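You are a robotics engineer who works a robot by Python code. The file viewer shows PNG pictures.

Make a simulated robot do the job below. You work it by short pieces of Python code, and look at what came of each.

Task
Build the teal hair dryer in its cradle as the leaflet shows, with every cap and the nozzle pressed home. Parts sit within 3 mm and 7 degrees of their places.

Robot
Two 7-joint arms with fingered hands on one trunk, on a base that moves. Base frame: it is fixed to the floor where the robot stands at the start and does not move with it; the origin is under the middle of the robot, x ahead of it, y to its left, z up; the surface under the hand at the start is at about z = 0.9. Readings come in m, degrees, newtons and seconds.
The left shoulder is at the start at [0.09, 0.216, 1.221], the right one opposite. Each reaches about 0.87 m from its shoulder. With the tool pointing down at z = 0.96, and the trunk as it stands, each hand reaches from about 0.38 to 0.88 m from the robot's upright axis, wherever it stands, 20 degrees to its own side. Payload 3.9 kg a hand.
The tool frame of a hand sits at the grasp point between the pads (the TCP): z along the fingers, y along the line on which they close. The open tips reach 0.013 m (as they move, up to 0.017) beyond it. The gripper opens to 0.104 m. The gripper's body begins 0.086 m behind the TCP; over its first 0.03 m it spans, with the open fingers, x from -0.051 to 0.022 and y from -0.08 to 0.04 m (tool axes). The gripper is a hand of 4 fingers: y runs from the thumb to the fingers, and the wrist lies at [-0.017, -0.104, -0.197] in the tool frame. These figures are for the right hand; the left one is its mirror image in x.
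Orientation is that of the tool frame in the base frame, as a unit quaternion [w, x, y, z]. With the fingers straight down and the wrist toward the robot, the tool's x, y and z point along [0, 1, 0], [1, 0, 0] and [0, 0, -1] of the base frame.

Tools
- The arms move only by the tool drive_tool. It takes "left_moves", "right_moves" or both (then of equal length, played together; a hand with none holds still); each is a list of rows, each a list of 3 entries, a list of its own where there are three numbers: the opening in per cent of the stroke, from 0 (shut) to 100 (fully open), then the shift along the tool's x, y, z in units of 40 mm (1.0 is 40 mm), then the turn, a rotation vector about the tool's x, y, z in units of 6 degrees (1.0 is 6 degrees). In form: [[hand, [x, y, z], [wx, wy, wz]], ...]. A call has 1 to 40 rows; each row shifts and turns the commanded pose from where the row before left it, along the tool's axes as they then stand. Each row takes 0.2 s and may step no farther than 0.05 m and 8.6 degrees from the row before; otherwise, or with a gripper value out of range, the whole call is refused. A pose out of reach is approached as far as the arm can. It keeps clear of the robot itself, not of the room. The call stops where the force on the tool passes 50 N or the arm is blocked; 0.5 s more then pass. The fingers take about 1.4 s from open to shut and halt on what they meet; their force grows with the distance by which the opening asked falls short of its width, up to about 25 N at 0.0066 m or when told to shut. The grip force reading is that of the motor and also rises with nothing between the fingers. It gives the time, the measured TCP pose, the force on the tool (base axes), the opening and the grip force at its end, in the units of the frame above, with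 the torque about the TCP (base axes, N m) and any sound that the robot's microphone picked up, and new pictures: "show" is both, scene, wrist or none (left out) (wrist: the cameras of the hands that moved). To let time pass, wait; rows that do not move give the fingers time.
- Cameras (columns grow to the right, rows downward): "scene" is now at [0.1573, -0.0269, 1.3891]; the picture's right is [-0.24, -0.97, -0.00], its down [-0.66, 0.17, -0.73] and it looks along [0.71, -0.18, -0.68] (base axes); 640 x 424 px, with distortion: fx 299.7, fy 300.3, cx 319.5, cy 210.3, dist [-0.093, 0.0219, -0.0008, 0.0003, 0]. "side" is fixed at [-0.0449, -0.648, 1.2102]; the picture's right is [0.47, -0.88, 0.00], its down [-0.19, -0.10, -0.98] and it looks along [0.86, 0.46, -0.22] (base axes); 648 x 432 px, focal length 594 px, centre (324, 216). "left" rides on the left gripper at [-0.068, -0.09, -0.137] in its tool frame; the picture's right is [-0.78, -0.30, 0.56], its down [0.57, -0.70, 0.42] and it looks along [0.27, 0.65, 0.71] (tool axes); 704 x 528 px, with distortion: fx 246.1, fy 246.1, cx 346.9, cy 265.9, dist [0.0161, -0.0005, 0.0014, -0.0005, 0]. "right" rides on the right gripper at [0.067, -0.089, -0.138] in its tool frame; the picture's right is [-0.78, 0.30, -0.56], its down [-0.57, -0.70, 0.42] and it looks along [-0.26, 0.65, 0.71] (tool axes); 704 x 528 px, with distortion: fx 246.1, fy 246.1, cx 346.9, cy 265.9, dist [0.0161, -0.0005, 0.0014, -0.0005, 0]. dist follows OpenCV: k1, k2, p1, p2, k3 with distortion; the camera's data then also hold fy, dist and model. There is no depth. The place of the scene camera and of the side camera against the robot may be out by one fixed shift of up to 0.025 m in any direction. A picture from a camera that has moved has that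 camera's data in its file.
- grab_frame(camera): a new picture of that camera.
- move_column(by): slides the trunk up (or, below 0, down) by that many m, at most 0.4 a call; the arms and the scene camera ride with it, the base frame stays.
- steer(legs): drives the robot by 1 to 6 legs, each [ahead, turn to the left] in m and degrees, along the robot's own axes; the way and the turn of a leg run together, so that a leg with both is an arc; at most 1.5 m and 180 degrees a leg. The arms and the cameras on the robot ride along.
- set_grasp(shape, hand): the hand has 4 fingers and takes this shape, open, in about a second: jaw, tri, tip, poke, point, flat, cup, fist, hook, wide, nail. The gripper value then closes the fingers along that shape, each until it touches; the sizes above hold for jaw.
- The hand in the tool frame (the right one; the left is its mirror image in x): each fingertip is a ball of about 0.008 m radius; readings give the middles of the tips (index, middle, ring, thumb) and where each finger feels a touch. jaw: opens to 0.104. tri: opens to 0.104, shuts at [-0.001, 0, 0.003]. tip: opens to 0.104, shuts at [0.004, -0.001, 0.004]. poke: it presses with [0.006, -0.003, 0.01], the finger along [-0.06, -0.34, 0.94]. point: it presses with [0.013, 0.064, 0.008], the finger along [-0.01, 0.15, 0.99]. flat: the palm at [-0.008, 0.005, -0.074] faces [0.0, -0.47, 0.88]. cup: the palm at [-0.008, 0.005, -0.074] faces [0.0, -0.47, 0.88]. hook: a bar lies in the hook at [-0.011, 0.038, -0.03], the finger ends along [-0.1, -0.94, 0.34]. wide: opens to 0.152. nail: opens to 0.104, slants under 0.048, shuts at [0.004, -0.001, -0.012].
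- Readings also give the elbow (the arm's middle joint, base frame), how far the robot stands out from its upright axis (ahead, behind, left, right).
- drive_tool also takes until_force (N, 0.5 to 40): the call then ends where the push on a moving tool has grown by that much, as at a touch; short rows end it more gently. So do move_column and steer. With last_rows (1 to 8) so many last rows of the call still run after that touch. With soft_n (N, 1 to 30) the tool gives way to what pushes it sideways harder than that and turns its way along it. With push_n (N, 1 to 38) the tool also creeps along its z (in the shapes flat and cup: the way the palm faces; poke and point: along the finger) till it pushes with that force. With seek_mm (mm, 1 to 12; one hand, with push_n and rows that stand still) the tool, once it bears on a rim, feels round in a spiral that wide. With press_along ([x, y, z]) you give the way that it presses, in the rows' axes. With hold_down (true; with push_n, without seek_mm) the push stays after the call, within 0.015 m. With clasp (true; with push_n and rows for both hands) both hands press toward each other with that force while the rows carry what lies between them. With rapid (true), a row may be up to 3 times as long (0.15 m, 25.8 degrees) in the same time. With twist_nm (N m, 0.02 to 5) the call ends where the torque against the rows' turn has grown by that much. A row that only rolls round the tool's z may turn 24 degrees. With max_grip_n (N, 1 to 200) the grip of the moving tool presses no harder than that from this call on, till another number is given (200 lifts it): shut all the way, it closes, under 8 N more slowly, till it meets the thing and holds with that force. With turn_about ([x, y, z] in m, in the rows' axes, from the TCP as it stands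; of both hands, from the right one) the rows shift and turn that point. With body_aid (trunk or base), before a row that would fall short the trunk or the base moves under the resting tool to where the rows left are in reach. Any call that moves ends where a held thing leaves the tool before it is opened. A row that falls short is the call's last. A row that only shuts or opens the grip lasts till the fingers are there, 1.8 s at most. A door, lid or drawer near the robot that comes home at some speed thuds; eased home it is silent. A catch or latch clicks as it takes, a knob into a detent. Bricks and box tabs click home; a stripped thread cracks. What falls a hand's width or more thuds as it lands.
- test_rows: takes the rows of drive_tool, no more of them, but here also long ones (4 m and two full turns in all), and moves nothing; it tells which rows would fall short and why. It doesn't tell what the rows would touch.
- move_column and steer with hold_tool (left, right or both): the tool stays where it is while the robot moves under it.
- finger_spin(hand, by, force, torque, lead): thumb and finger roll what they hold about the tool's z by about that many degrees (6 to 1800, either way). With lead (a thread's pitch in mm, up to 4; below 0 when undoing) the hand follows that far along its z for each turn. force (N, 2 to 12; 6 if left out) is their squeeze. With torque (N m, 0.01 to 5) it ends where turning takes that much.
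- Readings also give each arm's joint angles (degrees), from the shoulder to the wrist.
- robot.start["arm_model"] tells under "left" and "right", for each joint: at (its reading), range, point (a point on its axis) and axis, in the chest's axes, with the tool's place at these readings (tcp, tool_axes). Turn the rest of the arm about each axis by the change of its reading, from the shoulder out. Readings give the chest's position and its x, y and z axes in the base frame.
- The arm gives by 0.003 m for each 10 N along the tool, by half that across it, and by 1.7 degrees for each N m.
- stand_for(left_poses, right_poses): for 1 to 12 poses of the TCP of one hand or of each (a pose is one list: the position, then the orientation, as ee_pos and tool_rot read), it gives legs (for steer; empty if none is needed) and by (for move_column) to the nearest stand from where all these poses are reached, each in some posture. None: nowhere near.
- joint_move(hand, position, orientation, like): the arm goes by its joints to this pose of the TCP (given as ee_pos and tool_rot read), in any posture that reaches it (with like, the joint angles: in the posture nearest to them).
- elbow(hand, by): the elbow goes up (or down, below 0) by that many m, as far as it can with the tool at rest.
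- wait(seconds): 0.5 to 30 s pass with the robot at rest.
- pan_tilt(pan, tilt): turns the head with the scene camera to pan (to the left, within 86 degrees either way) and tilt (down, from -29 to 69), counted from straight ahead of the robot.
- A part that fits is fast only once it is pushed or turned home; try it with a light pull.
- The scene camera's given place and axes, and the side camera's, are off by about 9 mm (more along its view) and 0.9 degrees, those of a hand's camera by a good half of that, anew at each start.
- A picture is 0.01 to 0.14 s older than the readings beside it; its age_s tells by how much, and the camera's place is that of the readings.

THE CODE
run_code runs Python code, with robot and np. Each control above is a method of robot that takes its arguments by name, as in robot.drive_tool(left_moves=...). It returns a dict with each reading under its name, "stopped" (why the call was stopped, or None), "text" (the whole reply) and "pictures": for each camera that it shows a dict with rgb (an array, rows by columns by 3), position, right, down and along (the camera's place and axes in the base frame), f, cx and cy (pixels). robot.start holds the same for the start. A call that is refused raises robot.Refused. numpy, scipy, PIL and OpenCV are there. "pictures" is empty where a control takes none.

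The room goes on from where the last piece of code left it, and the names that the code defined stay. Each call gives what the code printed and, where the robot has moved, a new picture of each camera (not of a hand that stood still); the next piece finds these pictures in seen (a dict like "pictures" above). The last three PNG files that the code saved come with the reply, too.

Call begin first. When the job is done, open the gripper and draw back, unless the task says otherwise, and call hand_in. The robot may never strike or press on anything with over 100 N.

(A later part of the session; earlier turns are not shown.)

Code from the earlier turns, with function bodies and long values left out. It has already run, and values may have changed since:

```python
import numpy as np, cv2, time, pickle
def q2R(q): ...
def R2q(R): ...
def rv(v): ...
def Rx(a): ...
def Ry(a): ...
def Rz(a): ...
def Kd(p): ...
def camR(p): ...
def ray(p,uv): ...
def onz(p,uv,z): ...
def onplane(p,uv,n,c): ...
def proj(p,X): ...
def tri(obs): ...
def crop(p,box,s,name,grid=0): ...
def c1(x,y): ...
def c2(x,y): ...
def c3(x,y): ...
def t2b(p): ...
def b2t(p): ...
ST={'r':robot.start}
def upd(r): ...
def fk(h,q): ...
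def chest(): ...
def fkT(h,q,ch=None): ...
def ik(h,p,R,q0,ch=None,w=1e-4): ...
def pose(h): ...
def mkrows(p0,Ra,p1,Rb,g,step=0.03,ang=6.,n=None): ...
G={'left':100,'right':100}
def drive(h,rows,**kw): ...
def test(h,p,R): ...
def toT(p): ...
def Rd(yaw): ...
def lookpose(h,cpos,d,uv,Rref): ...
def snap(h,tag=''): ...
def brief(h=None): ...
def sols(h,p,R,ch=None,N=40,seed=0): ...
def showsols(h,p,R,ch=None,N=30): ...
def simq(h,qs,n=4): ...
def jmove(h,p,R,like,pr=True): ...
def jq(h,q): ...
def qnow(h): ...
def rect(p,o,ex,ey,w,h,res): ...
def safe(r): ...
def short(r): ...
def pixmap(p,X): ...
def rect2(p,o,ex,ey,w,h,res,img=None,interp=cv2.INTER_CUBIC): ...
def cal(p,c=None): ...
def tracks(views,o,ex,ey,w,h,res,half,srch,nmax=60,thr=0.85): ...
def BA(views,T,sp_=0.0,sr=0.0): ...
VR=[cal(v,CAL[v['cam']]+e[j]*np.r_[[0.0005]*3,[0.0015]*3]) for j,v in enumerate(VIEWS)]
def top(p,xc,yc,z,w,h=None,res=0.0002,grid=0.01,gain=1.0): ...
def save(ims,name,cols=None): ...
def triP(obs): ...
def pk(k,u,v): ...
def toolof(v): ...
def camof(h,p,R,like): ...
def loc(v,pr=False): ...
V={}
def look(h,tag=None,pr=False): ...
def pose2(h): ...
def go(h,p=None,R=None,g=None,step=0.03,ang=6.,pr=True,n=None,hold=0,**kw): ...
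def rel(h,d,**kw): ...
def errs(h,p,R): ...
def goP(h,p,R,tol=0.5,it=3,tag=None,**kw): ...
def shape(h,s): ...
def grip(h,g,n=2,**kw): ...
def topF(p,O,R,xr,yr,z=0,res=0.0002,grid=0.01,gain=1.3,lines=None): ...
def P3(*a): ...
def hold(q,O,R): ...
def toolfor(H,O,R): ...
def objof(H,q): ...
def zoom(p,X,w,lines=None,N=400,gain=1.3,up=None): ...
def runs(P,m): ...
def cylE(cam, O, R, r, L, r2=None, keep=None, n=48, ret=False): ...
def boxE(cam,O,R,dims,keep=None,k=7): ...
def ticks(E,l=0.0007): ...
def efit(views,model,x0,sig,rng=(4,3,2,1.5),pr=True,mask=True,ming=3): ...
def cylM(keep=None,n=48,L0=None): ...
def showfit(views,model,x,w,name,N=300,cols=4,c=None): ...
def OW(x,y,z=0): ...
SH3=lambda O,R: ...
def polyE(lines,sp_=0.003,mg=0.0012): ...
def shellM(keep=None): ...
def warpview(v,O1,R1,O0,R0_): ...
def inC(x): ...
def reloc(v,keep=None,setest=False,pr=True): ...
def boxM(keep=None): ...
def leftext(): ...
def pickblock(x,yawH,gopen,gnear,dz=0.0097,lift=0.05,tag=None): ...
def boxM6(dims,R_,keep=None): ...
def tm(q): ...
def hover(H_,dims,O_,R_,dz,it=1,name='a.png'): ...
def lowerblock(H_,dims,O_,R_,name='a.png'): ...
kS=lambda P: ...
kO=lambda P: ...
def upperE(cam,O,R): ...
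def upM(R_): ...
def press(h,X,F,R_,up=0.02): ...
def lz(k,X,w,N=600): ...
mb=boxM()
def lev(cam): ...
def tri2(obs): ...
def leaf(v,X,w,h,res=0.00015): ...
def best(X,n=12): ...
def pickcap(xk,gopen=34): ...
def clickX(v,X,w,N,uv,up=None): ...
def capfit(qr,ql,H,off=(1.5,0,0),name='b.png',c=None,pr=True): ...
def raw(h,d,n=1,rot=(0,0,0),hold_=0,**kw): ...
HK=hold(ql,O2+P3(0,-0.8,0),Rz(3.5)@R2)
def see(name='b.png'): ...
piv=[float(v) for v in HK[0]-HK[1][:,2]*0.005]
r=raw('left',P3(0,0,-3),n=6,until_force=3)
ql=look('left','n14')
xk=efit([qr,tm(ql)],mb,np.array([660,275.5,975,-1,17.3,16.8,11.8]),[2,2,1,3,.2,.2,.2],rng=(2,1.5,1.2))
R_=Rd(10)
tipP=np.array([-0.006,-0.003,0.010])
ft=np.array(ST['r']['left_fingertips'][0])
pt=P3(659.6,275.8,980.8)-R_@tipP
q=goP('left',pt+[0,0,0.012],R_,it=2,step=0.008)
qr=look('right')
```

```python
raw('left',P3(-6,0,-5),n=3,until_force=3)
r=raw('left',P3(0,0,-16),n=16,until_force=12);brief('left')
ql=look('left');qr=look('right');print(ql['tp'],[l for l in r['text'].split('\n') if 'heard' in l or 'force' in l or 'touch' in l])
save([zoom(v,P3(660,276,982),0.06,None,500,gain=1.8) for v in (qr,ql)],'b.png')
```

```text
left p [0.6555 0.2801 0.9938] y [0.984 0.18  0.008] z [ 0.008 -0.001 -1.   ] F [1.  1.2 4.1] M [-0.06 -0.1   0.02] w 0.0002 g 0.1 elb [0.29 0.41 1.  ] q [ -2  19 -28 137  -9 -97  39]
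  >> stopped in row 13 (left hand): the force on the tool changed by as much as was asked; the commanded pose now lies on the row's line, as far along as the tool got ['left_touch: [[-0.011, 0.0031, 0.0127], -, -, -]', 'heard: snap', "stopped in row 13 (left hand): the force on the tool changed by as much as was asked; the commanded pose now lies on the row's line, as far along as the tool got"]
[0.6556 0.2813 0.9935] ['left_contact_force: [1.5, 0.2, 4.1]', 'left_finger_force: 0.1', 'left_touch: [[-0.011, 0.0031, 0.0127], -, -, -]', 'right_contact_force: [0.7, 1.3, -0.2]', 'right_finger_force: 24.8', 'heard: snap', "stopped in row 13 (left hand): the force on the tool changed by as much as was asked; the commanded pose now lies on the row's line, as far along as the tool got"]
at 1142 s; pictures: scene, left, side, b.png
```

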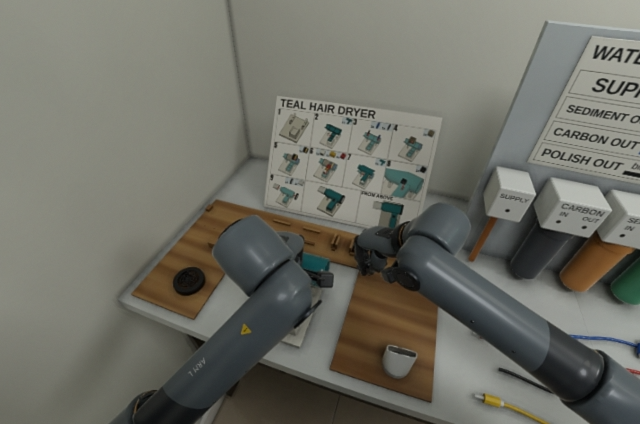

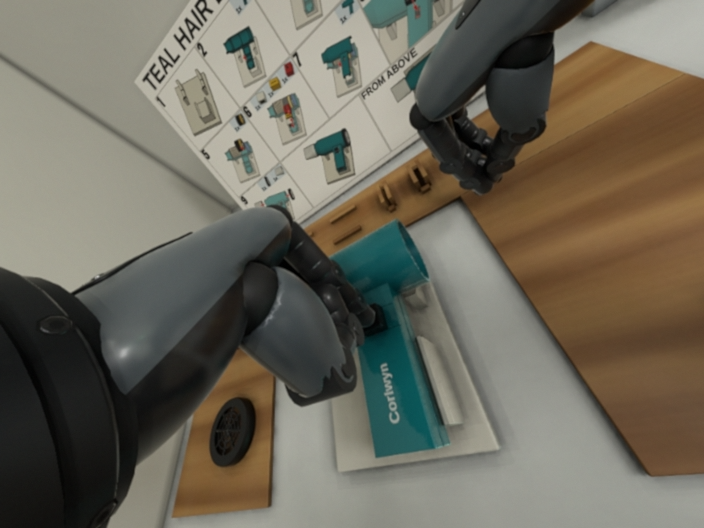

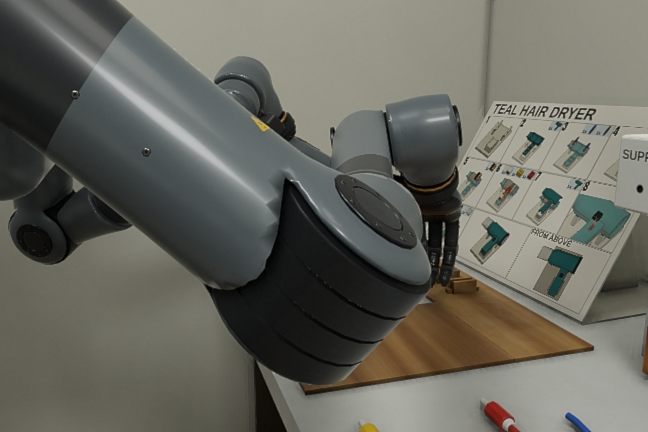

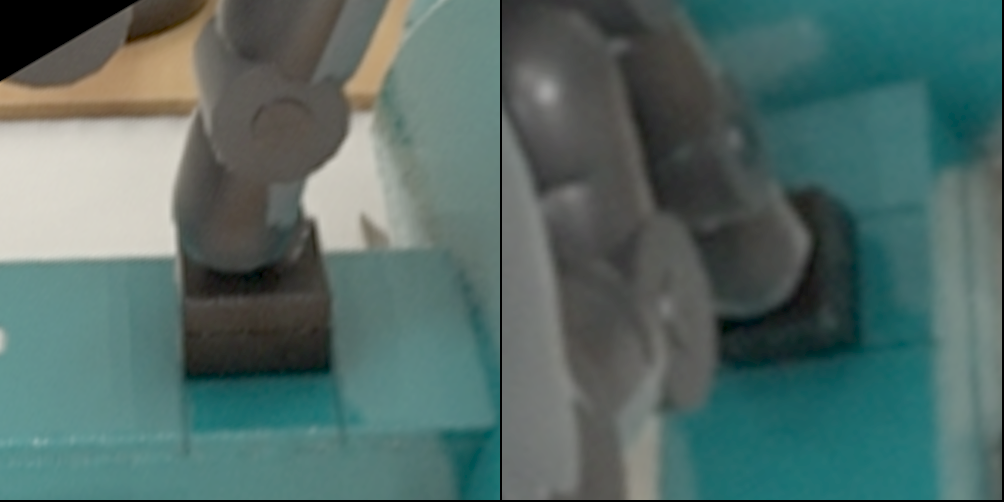

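```python
raw('left',P3(0,0,10),n=3)
go('left',P3(670,330,1060),Rd(0),step=0.015,pr=False)
go('right',(0.745,0.10,1.03),Rd(40),step=0.02,pr=False)
V['o1']=look('right')
go('right',(0.73,0.02,1.06),Rd(30),step=0.02,pr=False)
V['o2']=look('right')
shape('left','tri')
go('left',P3(655,420,1040),Rd(-10),step=0.015)
V['o3']=look('left');print(leftext())
def discM(cam,x): # x,y,z(top),r,h
    return cylE(cam,P3(x[0],x[1],x[2]-x[4]/2),Rx(90),x[3]/1000,x[4]/1000)
x0=np.array([627,520,917.5,34,12.])
vs=[tm(V[k]) for k in ('o3','n8','m6','n14')]+[V['w2'],V['w3'],VR[13],VR[14],VR[22]]
xrc=efit(vs,discM,x0,[4,4,.5,2,.5],rng=(5,4,3,2,1.5))
showfit(vs,discM,xrc,0.1,'a.png',N=300,cols=5)
```

```text
left p [0.6532 0.4198 1.0424] y [ 0.984 -0.176  0.001] z [ 0.001 -0.003 -1.   ] F [ 0.1  0.4 -0.1] M [ 0.02 -0.02  0.  ] w 0.1004 g 0.1 elb [0.29 0.44 1.01] q [ -3  23  10 140  31 -99   3]
0.516
fit [629.67 517.43 917.09  34.01  11.48] n [46, 73, 52, 76, 76, 66, 73, 58, 81] res 0.32
at 1151 s; pictures: scene, right, left, side, a.png
```

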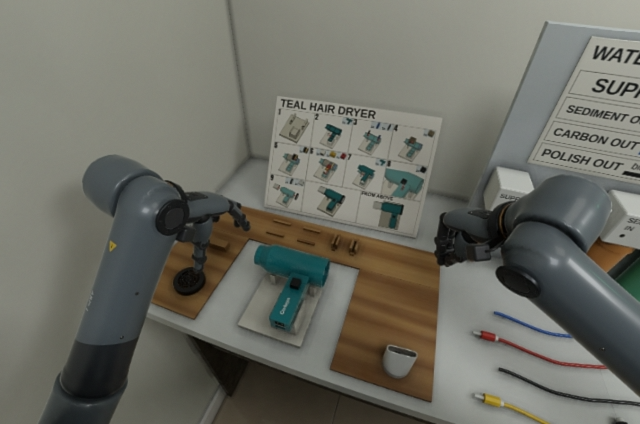

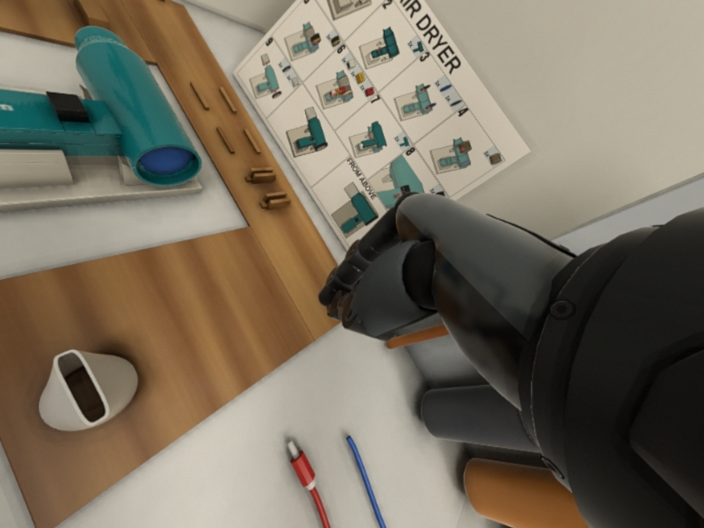

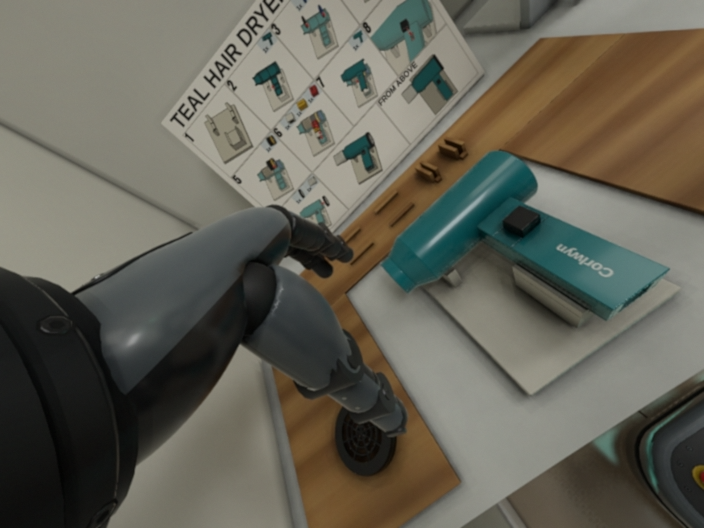

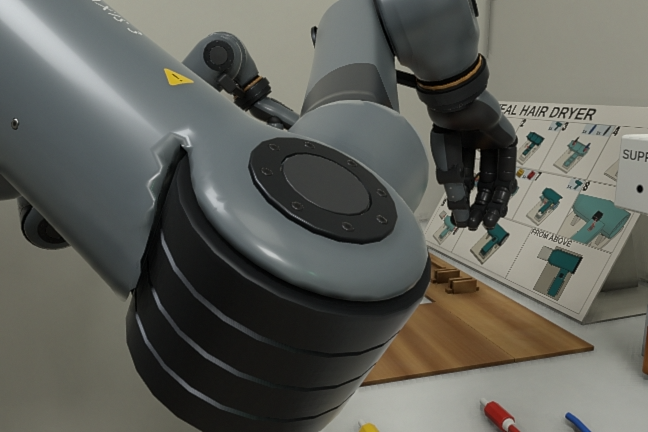

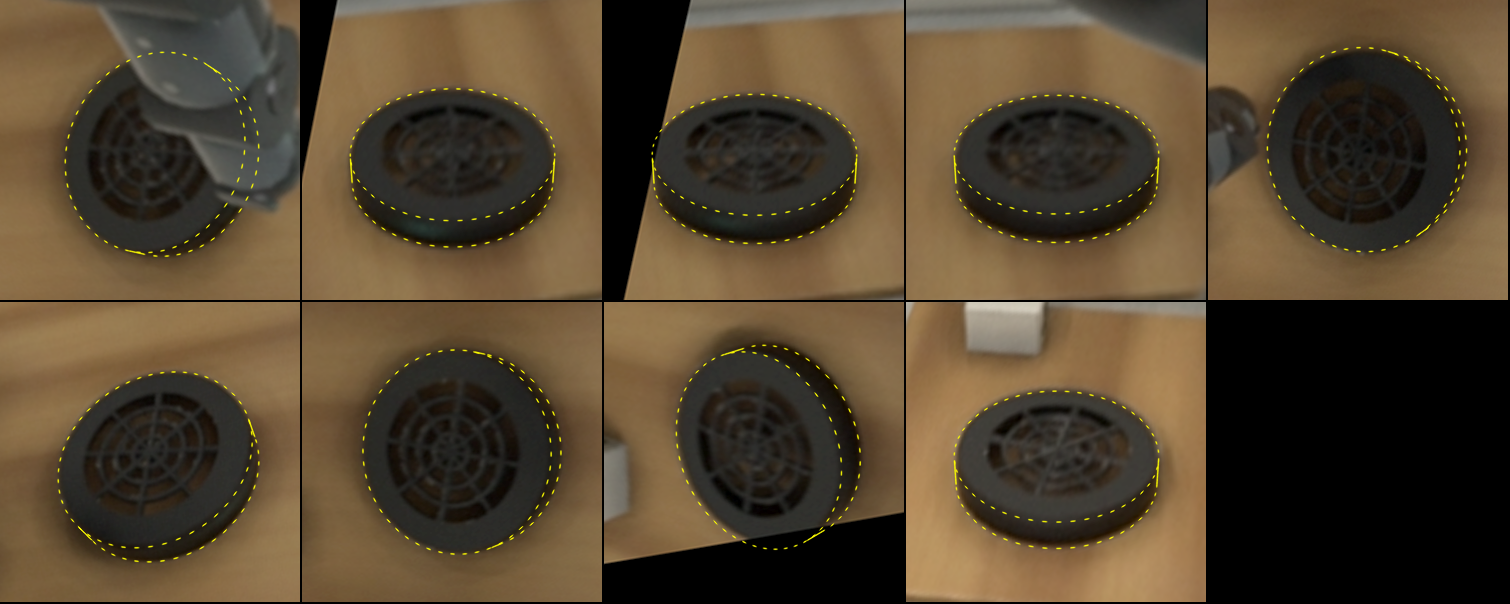

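```python
q0=qnow('left')
for yaw in (-30,-15,0,15):
    s=ik('left',np.array([0.6297,0.5174,0.919]),Rd(yaw),q0);print(yaw,s if not isinstance(s,tuple) else [np.round(a,3) for a in s])
    showsols('left',np.array([0.6297,0.5174,0.919]),Rd(yaw),N=8)
ks=['m4','m3','m15','m17','o1','o2','m2','m18','n2','g2']
save([zoom(V[k],P3(597,59,933),0.085,None,330) for k in ks],'a.png',5)
print([np.round(V[k]['position'],3) for k in ks])
```

```text
-30 [array([-11.853,  22.886,  22.955, 120.273,  52.098, -86.224, -36.789]), np.float64(0.0)]
    [  19  -10   69  110 -162  109   93] [0.38 0.3  1.01] 2
    [-25  65  10  99 -88  50 134] [0.21 0.59 1.17] 38
    [ 95   4 145 121 131  89  31] [0.58 0.28 1.29] 2
    [ 104   20  145  101  -67  -75 -138] [0.58 0.34 1.35] 2
    [  91  109 -145  113    0   11   73] [0.3  0.61 1.36] 2
    [ -53  138    4  102 -142  -20 -112] [0.39 0.54 1.42] 9
-15 [array([-15.082,  20.456,  19.977, 124.351,  41.372, -80.339, -22.231]), np.float64(0.0)]
    [  15  -14   67  115 -162  101  106] [0.36 0.28 1.  ] 2
    [ -29   66   12  105 -100   44  158] [0.2  0.59 1.18] 14
    [-41  92   2 124  53 -22  28] [0.23 0.61 1.29] 20
    [ 106   17  145  108  -59  -71 -130] [0.58 0.32 1.36] 2
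0 [array([-16.851,  17.361,  16.202, 126.969,  28.029, -77.056,  -7.055]), np.float64(0.0)]
    [   7  -15   59  120 -162   91  123] [0.33 0.28 0.99] 2
    [ -36   97    5  110 -108   23 -156] [0.25 0.62 1.31] 16
    [ 107   12  145  114  -50  -65 -121] [0.58 0.3  1.36] 2
    [  86  112 -141  122   -7  -15  103] [0.29 0.61 1.36] 6
    [  33  111  -71  114 -114   14 -141] [0.3  0.61 1.36] 30
    [  84  111 -123  113 -117   14 -141] [0.3  0.6  1.36] 24
    [-45 124  -9 112 -46  -9 161] [0.33 0.58 1.4 ] 11
15 [array([-17.07 ,  13.807,  12.194, 127.868,  13.419, -76.565,   8.073]), np.float64(0.0)]
    [  -6   -7   44  123 -162   82  150] [0.27 0.31 0.99] 2
    [ -32   91    6  115 -129   38 -129] [0.24 0.62 1.28] 29
    [ 108    5  145  118  -42  -59 -109] [0.58 0.26 1.35] 2
    [  83  110 -137  127    0  -30  109] [0.3  0.61 1.36] 10
    [  33  109  -67  120 -135   29 -107] [0.3  0.61 1.36] 24
    [  85  109 -121  120 -139   29 -105] [0.31 0.6  1.36] 24
    [-47 135 -12 119 -22 -22 159] [0.37 0.55 1.42] 12
[array([0.506, 0.089, 1.058]), array([0.508, 0.089, 1.084]), array([0.569, 0.098, 1.058]), array([0.569, 0.079, 1.082]), array([0.636, 0.085, 1.172]), array([0.619, 0.025, 1.202]), array([0.608, 0.005, 1.212]), array([ 0.62 , -0.015,  1.203]), array([0.664, 0.237, 1.304]), array([0.784, 0.326, 1.089])]
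at 1151 s; pictures: a.png
```

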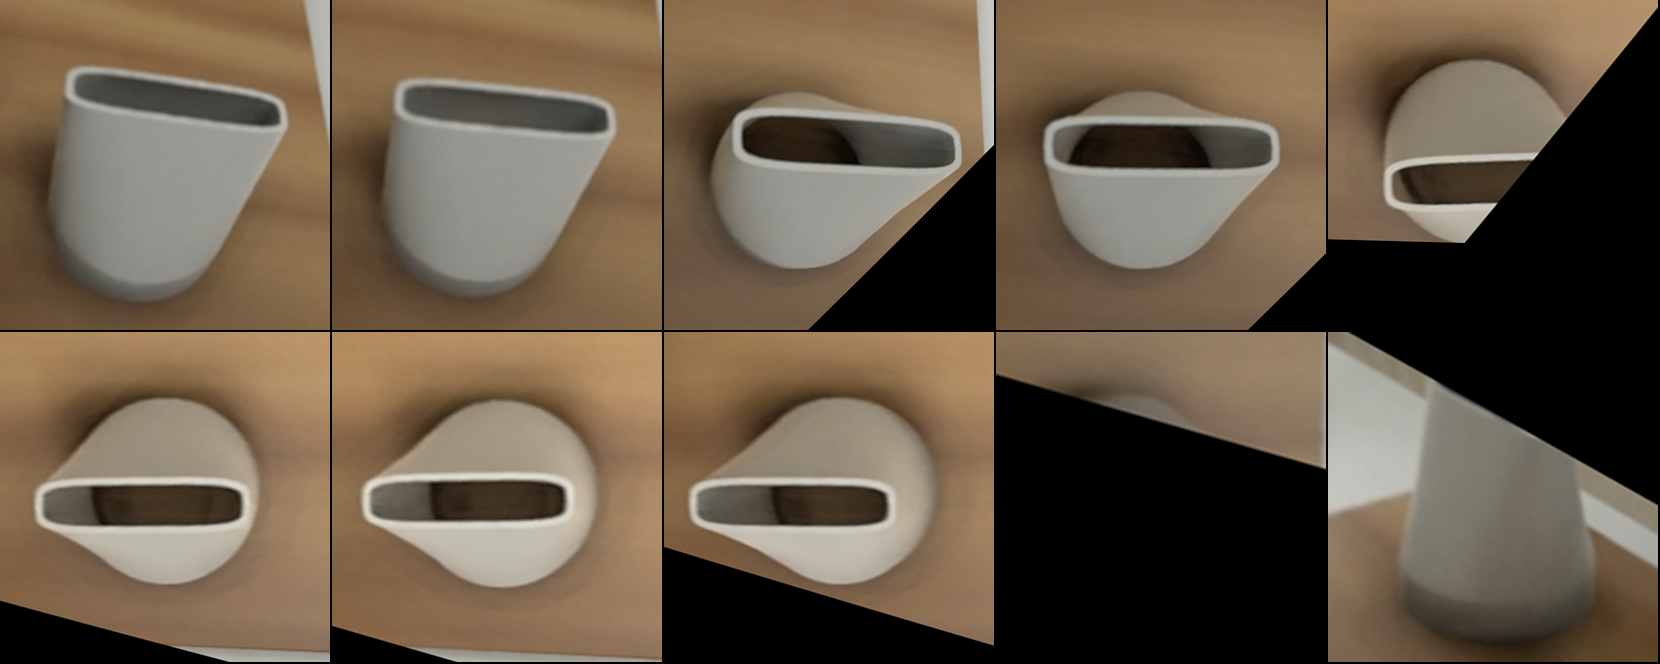

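```python
o=boxE(V['m4']['position'],P3(600,139,911),Rz(0),P3(17,17,12));print(type(o),[np.shape(a) for a in o] if isinstance(o,(tuple,list)) else o.shape)
print([np.array(a)[:3] for a in o] if isinstance(o,(tuple,list)) else o[:3])
o=discM(V['m4']['position'],xrc);print(type(o),[np.shape(a) for a in o][:5])
import dis,io
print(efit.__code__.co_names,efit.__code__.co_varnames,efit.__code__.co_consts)
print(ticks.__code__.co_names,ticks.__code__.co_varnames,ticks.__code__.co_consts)
```

```text
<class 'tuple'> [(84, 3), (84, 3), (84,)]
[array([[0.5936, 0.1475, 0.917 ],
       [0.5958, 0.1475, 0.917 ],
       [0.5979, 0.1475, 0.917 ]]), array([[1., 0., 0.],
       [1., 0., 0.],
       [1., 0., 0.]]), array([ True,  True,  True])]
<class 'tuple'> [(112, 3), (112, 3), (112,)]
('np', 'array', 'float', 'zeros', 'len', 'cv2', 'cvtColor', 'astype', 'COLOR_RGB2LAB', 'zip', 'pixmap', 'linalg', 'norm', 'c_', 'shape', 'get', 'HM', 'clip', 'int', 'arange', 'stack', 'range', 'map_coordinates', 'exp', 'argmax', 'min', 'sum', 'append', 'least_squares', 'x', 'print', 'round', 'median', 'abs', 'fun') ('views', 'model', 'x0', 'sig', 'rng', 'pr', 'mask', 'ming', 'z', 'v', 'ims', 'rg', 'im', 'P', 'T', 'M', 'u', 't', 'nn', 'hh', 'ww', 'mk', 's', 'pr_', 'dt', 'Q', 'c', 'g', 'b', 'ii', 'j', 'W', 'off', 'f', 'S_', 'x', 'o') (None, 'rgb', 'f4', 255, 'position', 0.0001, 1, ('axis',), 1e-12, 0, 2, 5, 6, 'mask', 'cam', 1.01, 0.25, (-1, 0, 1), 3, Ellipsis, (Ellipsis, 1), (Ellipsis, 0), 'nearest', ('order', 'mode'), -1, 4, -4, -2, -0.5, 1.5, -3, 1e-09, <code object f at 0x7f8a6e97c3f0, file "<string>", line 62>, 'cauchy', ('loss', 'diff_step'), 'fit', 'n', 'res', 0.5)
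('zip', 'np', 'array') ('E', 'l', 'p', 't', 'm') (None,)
at 1151 s; pictures: none, as the robot has not moved
```

```python
def nozE(cam,O,R,r=0.0255,L=0.056,a=0.026,b=0.0065,hc=0.012,keep=None,n=48):
    c=R.T@(np.array(cam)-O);P=[];T=[];M=[]
    th=(np.arange(n)+.5)*2*np.pi/n;cs,sn=np.cos(th),np.sin(th)
    def sup(t): return np.stack([a*np.sign(np.cos(t))*np.abs(np.cos(t))**.4,b*np.sign(np.sin(t))*np.abs(np.sin(t))**.4],-1)
    # base circle
    p=np.c_[r*cs,r*sn,0*cs];nr=np.c_[cs,sn,0*cs];vis=(((c-p)*nr).sum(1)>0)|(c[2]<0)
    P+=[p];T+=[np.c_[-sn,cs,0*cs]];M+=[vis]
    # collar top circle, only where it is silhouette
    p=np.c_[r*cs,r*sn,0*cs+hc];s2=sup(th);sl=np.c_[s2-p[:,:2],0*cs+L-hc];tn=np.c_[-sn,cs,0*cs];nl=np.cross(tn,sl)
    f1=((c-p)*nr).sum(1)>0;f2=((c-p)*nl).sum(1)>0
    P+=[p];T+=[tn];M+=[f1!=f2]
    # top rim
    t2=np.r_[np.arccos(np.linspace(-.9,.9,12)**1*np.abs(np.linspace(-.9,.9,12))**1.5)];t2=np.r_[t2,-t2,[-.3,-.06,.06,.3],np.pi+np.array([-.3,-.06,.06,.3])]
    p=np.c_[sup(t2),0*t2+L];tn=np.c_[sup(t2+.01)-sup(t2-.01),0*t2];tn/=np.linalg.norm(tn,axis=1)[:,None];no=np.c_[tn[:,1],-tn[:,0],0*t2]
    P+=[p];T+=[tn];M+=[(c[2]>L)|(((c-p)*no).sum(1)>0)]
    # side silhouettes
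    tt=np.linspace(0,2*np.pi,720,endpoint=False);B=np.c_[r*np.cos(tt),r*np.sin(tt)];S_=sup(tt)
    ax=np.array([0,0,L/2])-c;side=np.cross(ax,[0,0,1.]);side/=np.linalg.norm(side)+1e-9;fw=ax/np.linalg.norm(ax);up=np.cross(side,fw)
    zs=np.r_[np.linspace(0.001,hc-0.001,4),np.linspace(hc+0.003,L-0.003,10)]
    for z in zs:
        f=np.clip((z-hc)/(L-hc),0,1);sec=np.c_[B*(1-f)+S_*f,0*tt+z]
        d=np.c_[(S_-B)/(L-hc)*(z>hc),0*tt+1];tg=np.roll(sec,-1,0)-np.roll(sec,1,0);nn=np.cross(tg,d);g=((c-sec)*nn).sum(1)
        for sg in (1,-1):
            i=np.where((g*sg>0)&(np.roll(g,-1)*sg<=0))[0]
            if len(i):
                i=i[0];j=(i+1)%720;w=g[i]/(g[i]-g[j]);P+=[[sec[i]*(1-w)+sec[j]*w]];T+=[[d[i]/np.linalg.norm(d[i])]];M+=[[True]]
            else: P+=[[sec[0]]];T+=[[[0,0,1.]]];M+=[[False]]
    P=np.vstack(P);T=np.vstack(T);M=np.concatenate(M)
    if keep is not None: M=M&keep(P)
    return O+P@R.T,T@R.T,M
def nozM(cam,x): return nozE(cam,x[:3]/1000,Rz(x[3]),*(x[4:9]/1000))
vs=[tm(V[k]) for k in ['m4','m3','m15','m17']]+[V[k] for k in ['o1','o2','m2','m18']]
xn=efit(vs,nozM,np.array([597,59,905.5,91,25.5,56,26,6.5,12.]),[3,3,.3,3,1,2,1,1,1],rng=(4,3,2,1.5,1.2))
showfit(vs,nozM,xn,0.09,'a.png',N=380,cols=4,c=P3(597,59,933))
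```

```text
fit [596.94  61.62 905.36  90.84  25.62  54.07  25.1    5.39   9.  ] n [72, 68, 62, 77, 61, 79, 78, 76] res 0.4
at 1151 s; pictures: a.png
```

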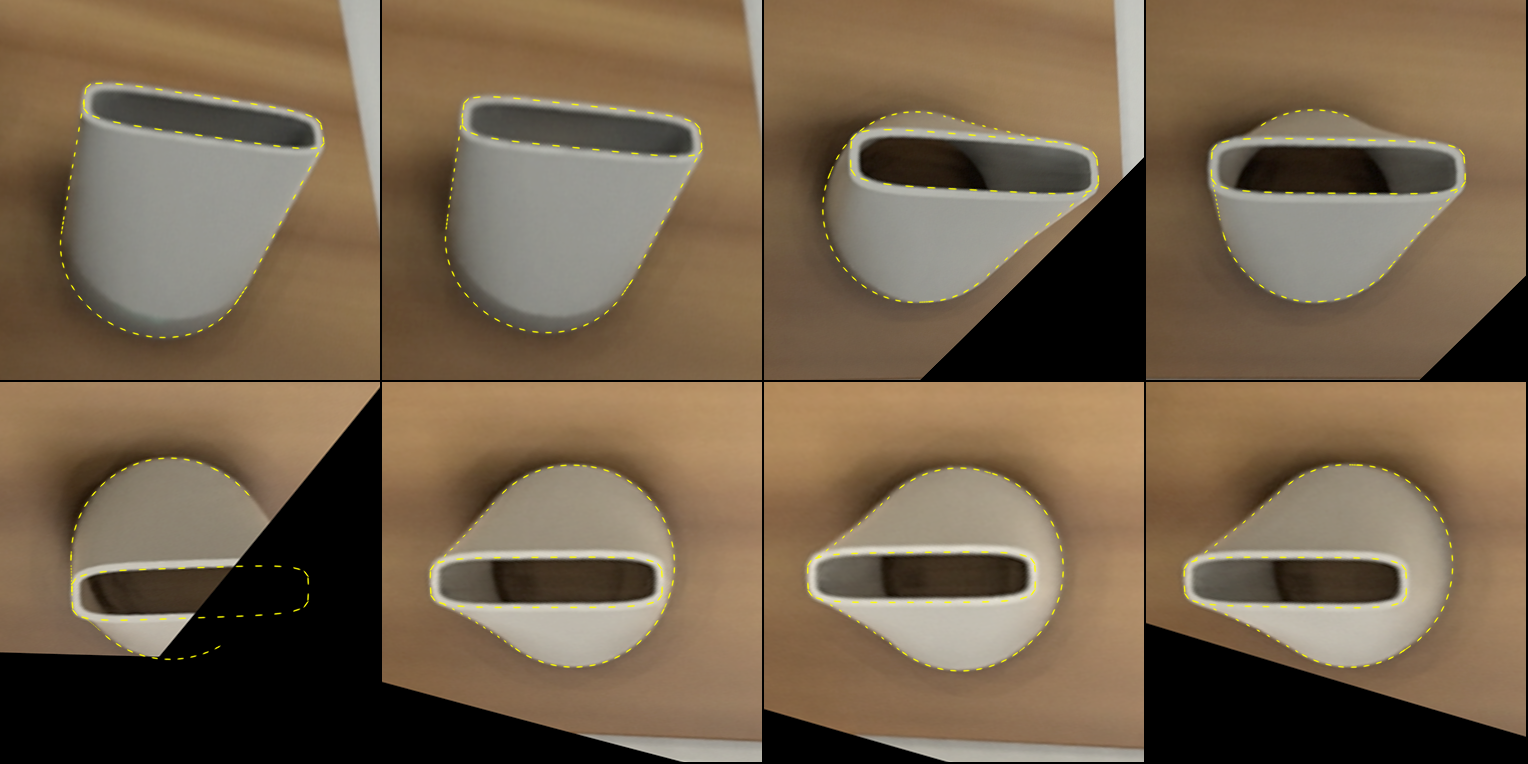

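```python
def spokes(v,c):
    a=rect2(v,(c[0]+0.03,c[1]+0.03,c[2]),(0,-1,0),(-1,0,0),0.06,0.06,0.0001).astype(float);g=a[...,0]-a[...,2]
    from scipy.ndimage import map_coordinates
    th=np.radians(np.arange(0,360,1.));rr=np.arange(9,22,.25)*10
    pr=map_coordinates(g,[300-np.outer(np.cos(th),rr),300-np.outer(np.sin(th),rr)],order=1).mean(1)
    F=np.fft.rfft(-pr);k=np.argmax(np.abs(F[4:20]))+4
    return k,round(float(-np.degrees(np.angle(F[8]))/8),1),round(float(-np.degrees(np.angle(F[16]))/16),1)
for v in (V['w2'],VR[13],V['w3']): print(spokes(v,xrc[:3]/1000))
grip('left',86)
go('left',P3(640,480,1000),Rd(0),step=0.012);print(leftext())
q=goP('left',P3(630.3,516.4,955),Rd(0),it=1,step=0.01,tag='o4');print(leftext(),ST['r']['left_fingertips'])
x=efit([tm(q)],discM,xrc,[2,2,.1,.1,.1],rng=(2,1.5))
showfit([q],discM,x,0.12,'a.png',N=500,cols=1)
```

```text
(np.int64(8), -8.9, -9.1)
(np.int64(8), -9.6, -9.3)
(np.int64(8), -10.1, -9.1)
left p [0.6531 0.4198 1.0422] y [ 0.985 -0.174  0.002] z [ 0.002 -0.001 -1.   ] F [-0.2  0.4  0.8] M [0.02 0.01 0.03] w 0.0884 g 0.0 elb [0.29 0.44 1.01] q [ -3  23  10 140  31 -99   3]
  tips [[-12, 51, 4], [11, 53, 4], [30, -8, -54], [0, -54, 2]]
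left p [0.6418 0.4803 0.9983] y [ 1.     0.    -0.003] z [-0.003 -0.003 -1.   ] F [-0.4 -0.8  0.4] M [-0.02 -0.04 -0.02] w 0.0887 g 0.0 elb [0.25 0.43 1.01] q [-10  20  15 136  27 -91   2]
0.534
left at [629.2 515.8 957.2] err [ 1.1  0.6 -2.2] [ 0.14 -0.15 -0.03] it 0 n 46 F [-0.2 -0.3 -0.1] w 0.0887 elb [0.22 0.43 1.01]
0.57 [[-0.0121, 0.0511, 0.0044], [0.0111, 0.0534, 0.0038], [0.0299, -0.0074, -0.0535], [0.0003, -0.053, 0.0031]]
fit [629.44 518.1  917.1   34.04  11.45] n [54] res 0.21
at 1156 s; pictures: scene, left, side, a.png
```

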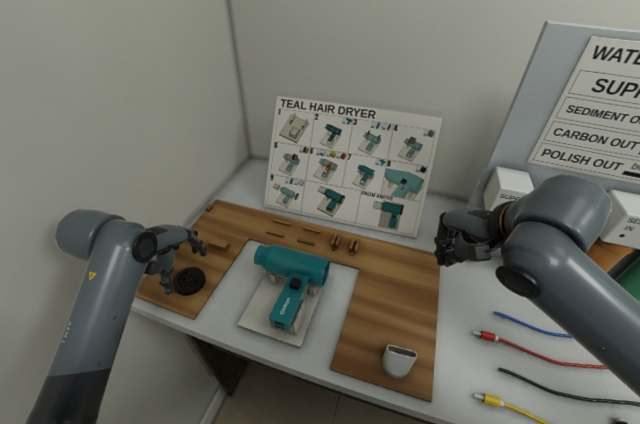

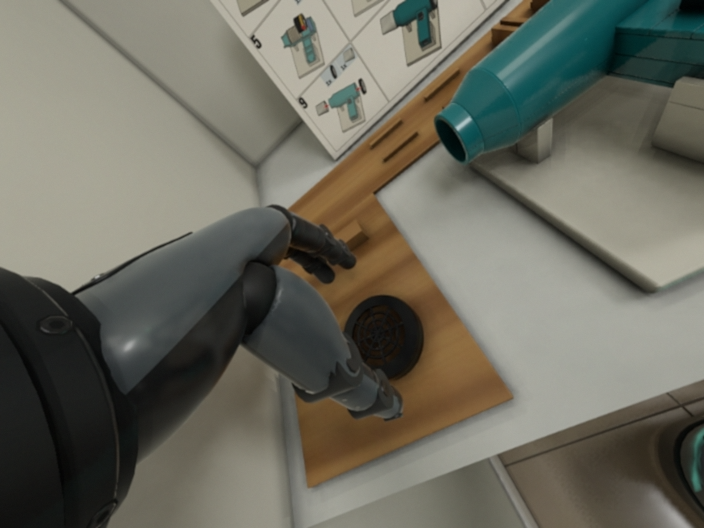

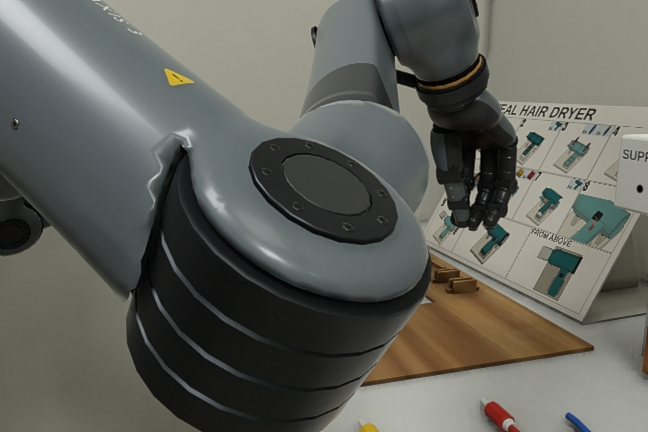

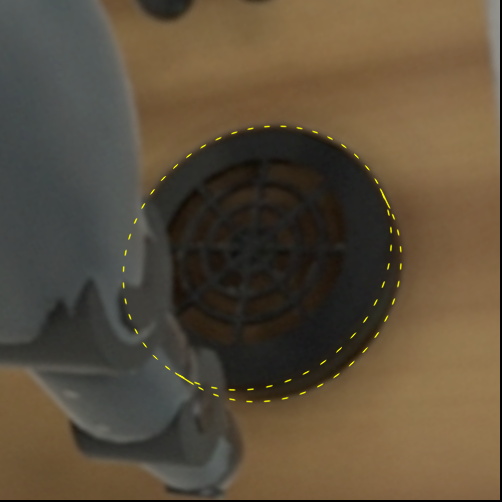

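```python
xrc=x.copy()
go('left',P3(xrc[0]+0.6,xrc[1],928),Rd(0),step=0.005,until_force=3,pr=False)
G['left']=76;drive('left',[[g,[0,0,0],[0,0,0]] for g in (82,78,76,76)])
q=look('left');x=efit([tm(q)],discM,xrc,[2,2,.1,.1,.1],rng=(2,1.5));d=np.r_[x[0]+0.6,x[1],916]/1000-q['tp'];print(np.round(d*1000,1))
r=raw('left',d,n=8,until_force=2.5);brief('left');print(look('left')['tp'])
raw('left',P3(0,0,0.5))
grip('left',0,max_grip_n=10)
q=look('left');x=efit([tm(q)],discM,xrc,[2,2,.1,.1,.1],rng=(2,1.5));HRC=hold(q,x[:3]/1000,Rz(-9.2));print(np.round(HRC[0]*1000,1))
raw('left',P3(0,0,20),n=6);brief('left')
q=look('left');O2,R2=objof(HRC,q);showfit([q],discM,np.r_[O2*1000,34,11.5],0.12,'a.png',N=500,cols=1)
```

```text
fit [629.35 517.94 917.1   34.04  11.45] n [43] res 0.14
[ -0.3  -1.9 -11. ]
left p [0.63   0.5164 0.9185] y [1.    0.003 0.006] z [ 0.006  0.008 -1.   ] F [-0.4  0.2  2.1] M [-0.   -0.06 -0.02] w 0.0816 g 0.0 elb [0.21 0.42 1.01] q [-17  18  16 127  27 -76  -7]
  >> stopped in row 8 (left hand): the force on the tool changed by as much as was asked; the commanded pose now lies on the row's line, as far along as the tool got ['left_touch: [-, [0.0069, 0.0476, 0.0131], -, -]', "stopped in row 8 (left hand): the force on the tool changed by as much as was asked; the commanded pose now lies on the row's line, as far along as the tool got"]
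[0.6306 0.5171 0.9189]
left p [0.6301 0.5165 0.919 ] y [1.    0.    0.002] z [ 0.002  0.01  -1.   ] F [-0.7 -0.3  0.1] M [ 0.01 -0.03  0.  ] w 0.0629 g 10.2 elb [0.21 0.42 1.01] q [-17  18  16 127  28 -77  -7]
  >> None ['left_touch: [[-0.0082, 0.0322, 0.0042], [0.0089, 0.0318, 0.004], -, [0.0, -0.0359, 0.003]]']
  tips [[-10, 37, 4], [12, 37, 4], [30, -7, -60], [0, -41, 2]]
fit [628.31 517.44 917.1   34.04  11.45] n [31] res 0.11
[ 0.3 -1.   2.4]
left p [0.6296 0.5167 0.9382] y [1.    0.    0.002] z [ 0.002  0.01  -1.   ] F [-0.3  0.4  0.4] M [ 0.01 -0.   -0.01] w 0.0631 g 10.1 elb [0.22 0.42 1.01] q [-16  19  17 129  28 -80  -5]
  >> None ['left_touch: [[-0.0077, 0.0326, 0.0043], [0.0093, 0.0318, 0.0039], -, [0.0004, -0.035, 0.0032]]']
at 1165 s; pictures: scene, left, side, a.png
```

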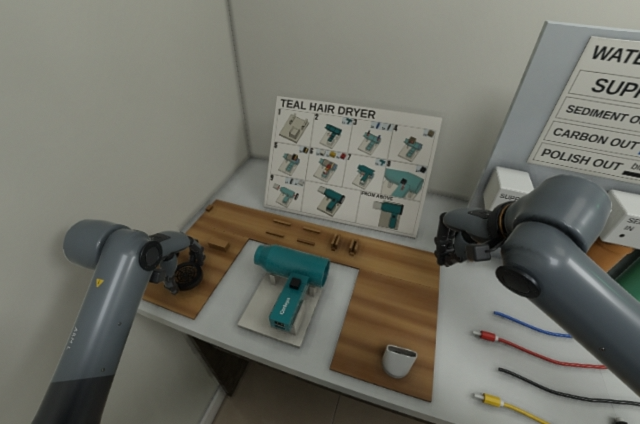

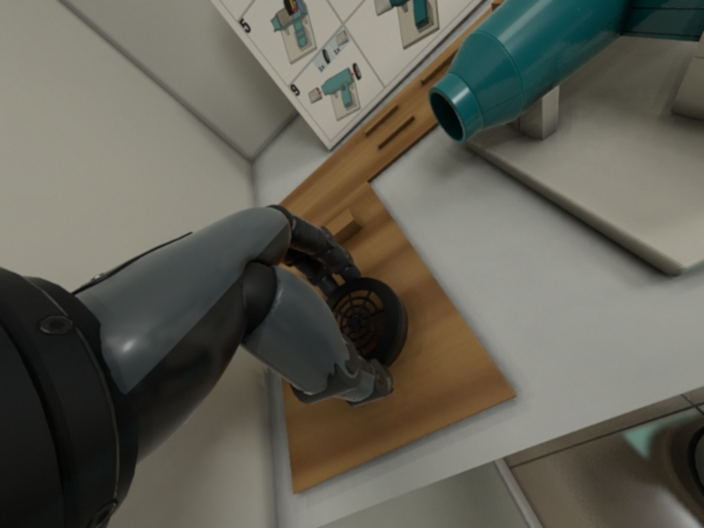

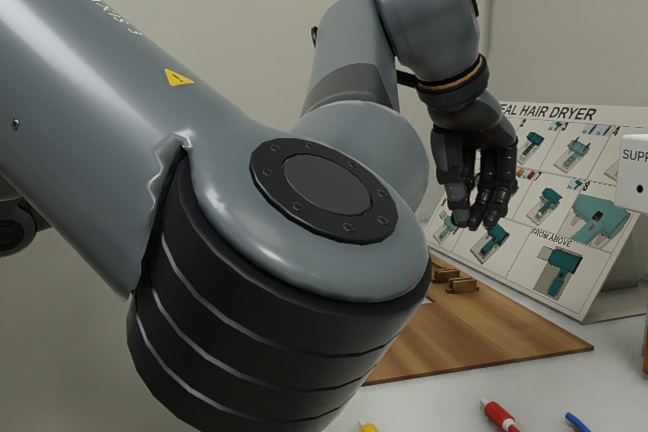

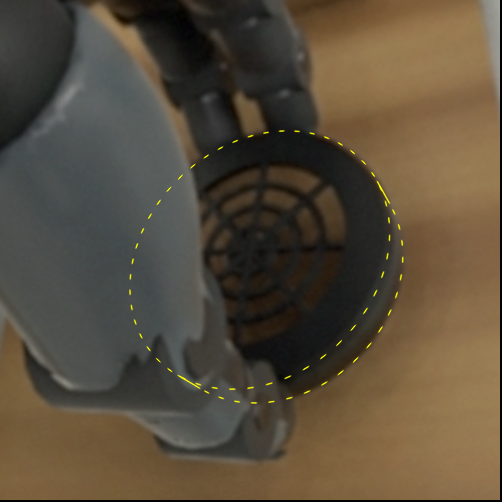

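```python
q0=qnow('right')
for psi in (0,22,45,67):
    for t in (30,40):
        R_=Rz(psi)@Rx(-t)@Rd(0);s=ik('right',np.array([0.745,0.085,0.916]),R_,q0);print(psi,t,np.round(s[0]),round(float(s[1]),4),np.round(fkT('right',s[0])[2],2) if len(fkT('right',s[0]))>2 else '')
for t in (50,60):
    s=ik('right',np.array([0.714,0.225,0.955]),Rx(t)@Rd(0),q0);print(t,np.round(s[0]),s[1])
go('right',(0.74,-0.12,1.08),Rd(25),step=0.02,pr=False)
go('left',P3(640,490,1000),Rd(0),step=0.012,pr=False)
go('left',P3(680,380,1050),Rd(-5),step=0.015,pr=False)
go('left',P3(735,150,1040),Rd(-30),step=0.015,pr=False)
q=goP('left',P3(745,85,945),Rd(-35.8),it=1,step=0.012)
r=raw('left',P3(0,0,-18),n=5,until_force=3);r=raw('left',P3(0,0,-12),n=8,until_force=2.5);brief('left');print(look('left')['tp'])
```

```text
0 30 [  45.   19.  -72.   93.    5. -104.   64.] 0.0001 [[ 0.28 -0.05  1.28]
 [ 0.3  -0.12  1.28]
 [ 0.36 -0.14  1.22]
 [ 0.51 -0.15  1.09]
 [ 0.55 -0.05  1.06]
 [ 0.64  0.17  1.09]
 [ 0.67  0.15  1.06]]
0 40 [  49.   15.  -76.   86.    5. -109.   62.] 0.0001 [[ 0.28 -0.05  1.28]
 [ 0.3  -0.12  1.28]
 [ 0.36 -0.13  1.23]
 [ 0.52 -0.13  1.1 ]
 [ 0.56 -0.03  1.06]
 [ 0.64  0.2   1.08]
 [ 0.67  0.17  1.04]]
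22 30 [ 40.  28. -71. 104.   0. -89.  49.] 0.0001 [[ 0.28 -0.05  1.28]
 [ 0.3  -0.12  1.28]
 [ 0.35 -0.15  1.22]
 [ 0.49 -0.2   1.08]
 [ 0.53 -0.1   1.06]
 [ 0.62  0.12  1.09]
 [ 0.66  0.12  1.06]]
22 40 [ 44.  24. -77.  99.  -3. -95.  48.] 0.0001 [[ 0.28 -0.05  1.28]
 [ 0.3  -0.12  1.28]
 [ 0.36 -0.14  1.23]
 [ 0.51 -0.18  1.09]
 [ 0.54 -0.08  1.06]
 [ 0.61  0.15  1.08]
 [ 0.65  0.14  1.04]]
45 30 [ 35.  36. -68. 111.   1. -71.  29.] 0.0 [[ 0.28 -0.05  1.28]
 [ 0.29 -0.12  1.28]
 [ 0.34 -0.16  1.22]
 [ 0.47 -0.25  1.08]
 [ 0.51 -0.15  1.06]
 [ 0.61  0.07  1.09]
 [ 0.65  0.08  1.06]]
45 40 [ 37.  34. -74. 109.  -8. -75.  32.] 0.0001 [[ 0.28 -0.05  1.28]
 [ 0.3  -0.12  1.28]
 [ 0.35 -0.16  1.22]
 [ 0.48 -0.24  1.09]
 [ 0.51 -0.13  1.05]
 [ 0.59  0.09  1.08]
 [ 0.63  0.09  1.04]]
67 30 [ 32.  43. -63. 115.  13. -53.   6.] 0.0 [[ 0.28 -0.05  1.28]
 [ 0.29 -0.12  1.28]
 [ 0.34 -0.17  1.23]
 [ 0.45 -0.28  1.09]
 [ 0.5  -0.18  1.07]
 [ 0.63  0.02  1.09]
 [ 0.66  0.04  1.06]]
67 40 [ 31.  42. -68. 114.  -3. -53.  11.] 0.0001 [[ 0.28 -0.05  1.28]
 [ 0.29 -0.12  1.28]
 [ 0.33 -0.17  1.23]
 [ 0.44 -0.28  1.09]
 [ 0.49 -0.18  1.06]
 [ 0.6   0.03  1.08]
 [ 0.64  0.05  1.04]]
50 [  6.   8. -42. 109.   8. -48.  66.] 8.50026224456386e-05
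60 [  1.   5. -38. 108.  17. -40.  58.] 8.12036242404654e-05
left at [744.7  87.6 943.8] err [ 0.3 -2.6  1.2] [-0.27  0.37 -0.03] it 0 n 21 F [0.  0.  0.2] w 0.0609 elb [0.41 0.36 1.02]
left p [0.7455 0.0862 0.9182] y [ 0.812 -0.584  0.005] z [ 0.007  0.002 -1.   ] F [ 0.7 -0.   1.3] M [-0.02 -0.03  0.02] w 0.0609 g 10.2 elb [0.4  0.37 1.02] q [ 20  13 -40 105  15 -74  14]
  >> stopped in row 7 (left hand): the force on the tool changed by as much as was asked; the commanded pose now lies on the row's line, as far along as the tool got ['left_touch: [[-0.0094, 0.0324, 0.0045], [0.0094, 0.0316, 0.004], -, [0.0005, -0.0348, 0.0038]]', "stopped in row 7 (left hand): the force on the tool changed by as much as was asked; the commanded pose now lies on the row's line, as far along as the tool got"]
[0.746  0.0865 0.919 ]
at 1181 s; pictures: scene, right, left, side
```

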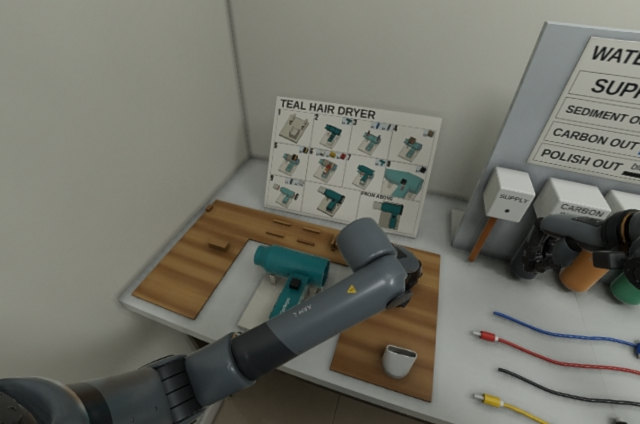

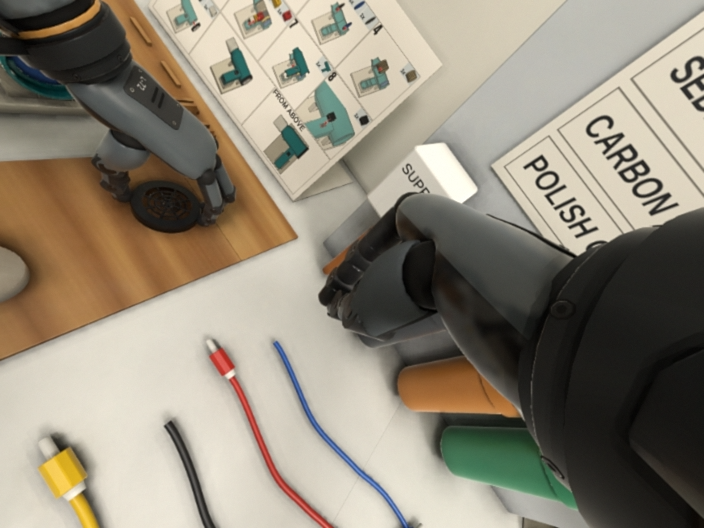

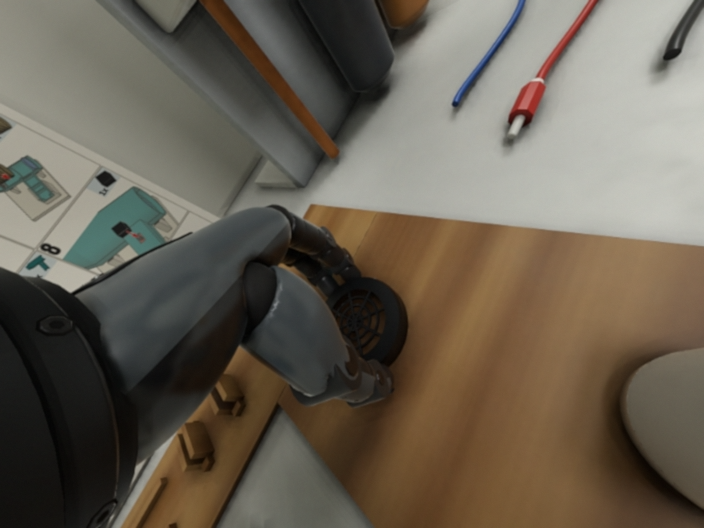

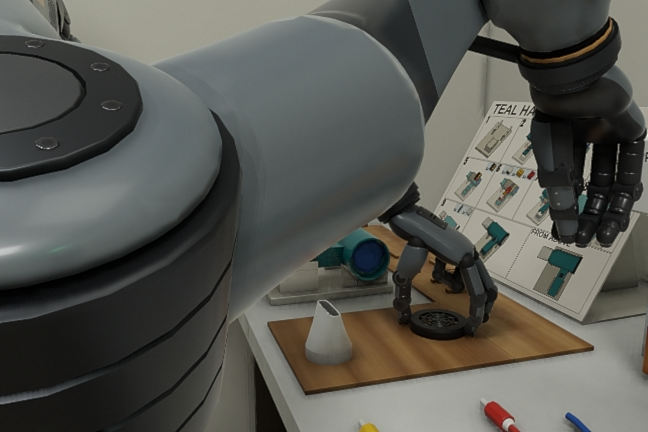

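```python
G['left']=80;drive('left',[[g,[0,0,0],[0,0,0]] for g in (62,65,68,72,76,80,80)])
raw('left',P3(0,0,25),n=5)
go('left',P3(720,110,1040),Rd(-45),step=0.015,pr=False)
V['o5']=look('left')
shape('left','tip')
TT={}
for g in (66,47):
    grip('left',g,n=4);f=np.array(ST['r']['left_fingertips']);TT[g]=f
    for k in range(2):
        r=upd(robot.wait(seconds=0.5));print(g,np.round(np.array(ST['r']['left_fingertips'])[[0,3]]*1000,1))
grip('left',68)
go('left',P3(640,90,1040),Ry(-20)@Rd(-70),step=0.015,ang=5);print(leftext())
print(test('left',P3(590,62,1000),Ry(-55)@Rd(-82)))
```

```text
Traceback (most recent call last):
  File "code135", line 9, in <module>
    grip('left',g,n=4);f=np.array(ST['r']['left_fingertips']);TT[g]=f
    ~~~~^^^^^^^^^^^^^^
ValueError: matmul: Input operand 1 does not have enough dimensions (has 0, gufunc core with signature (n?,k),(k,m?)->(n?,m?) requires 1)
at 1189 s; pictures: scene, left, side
```

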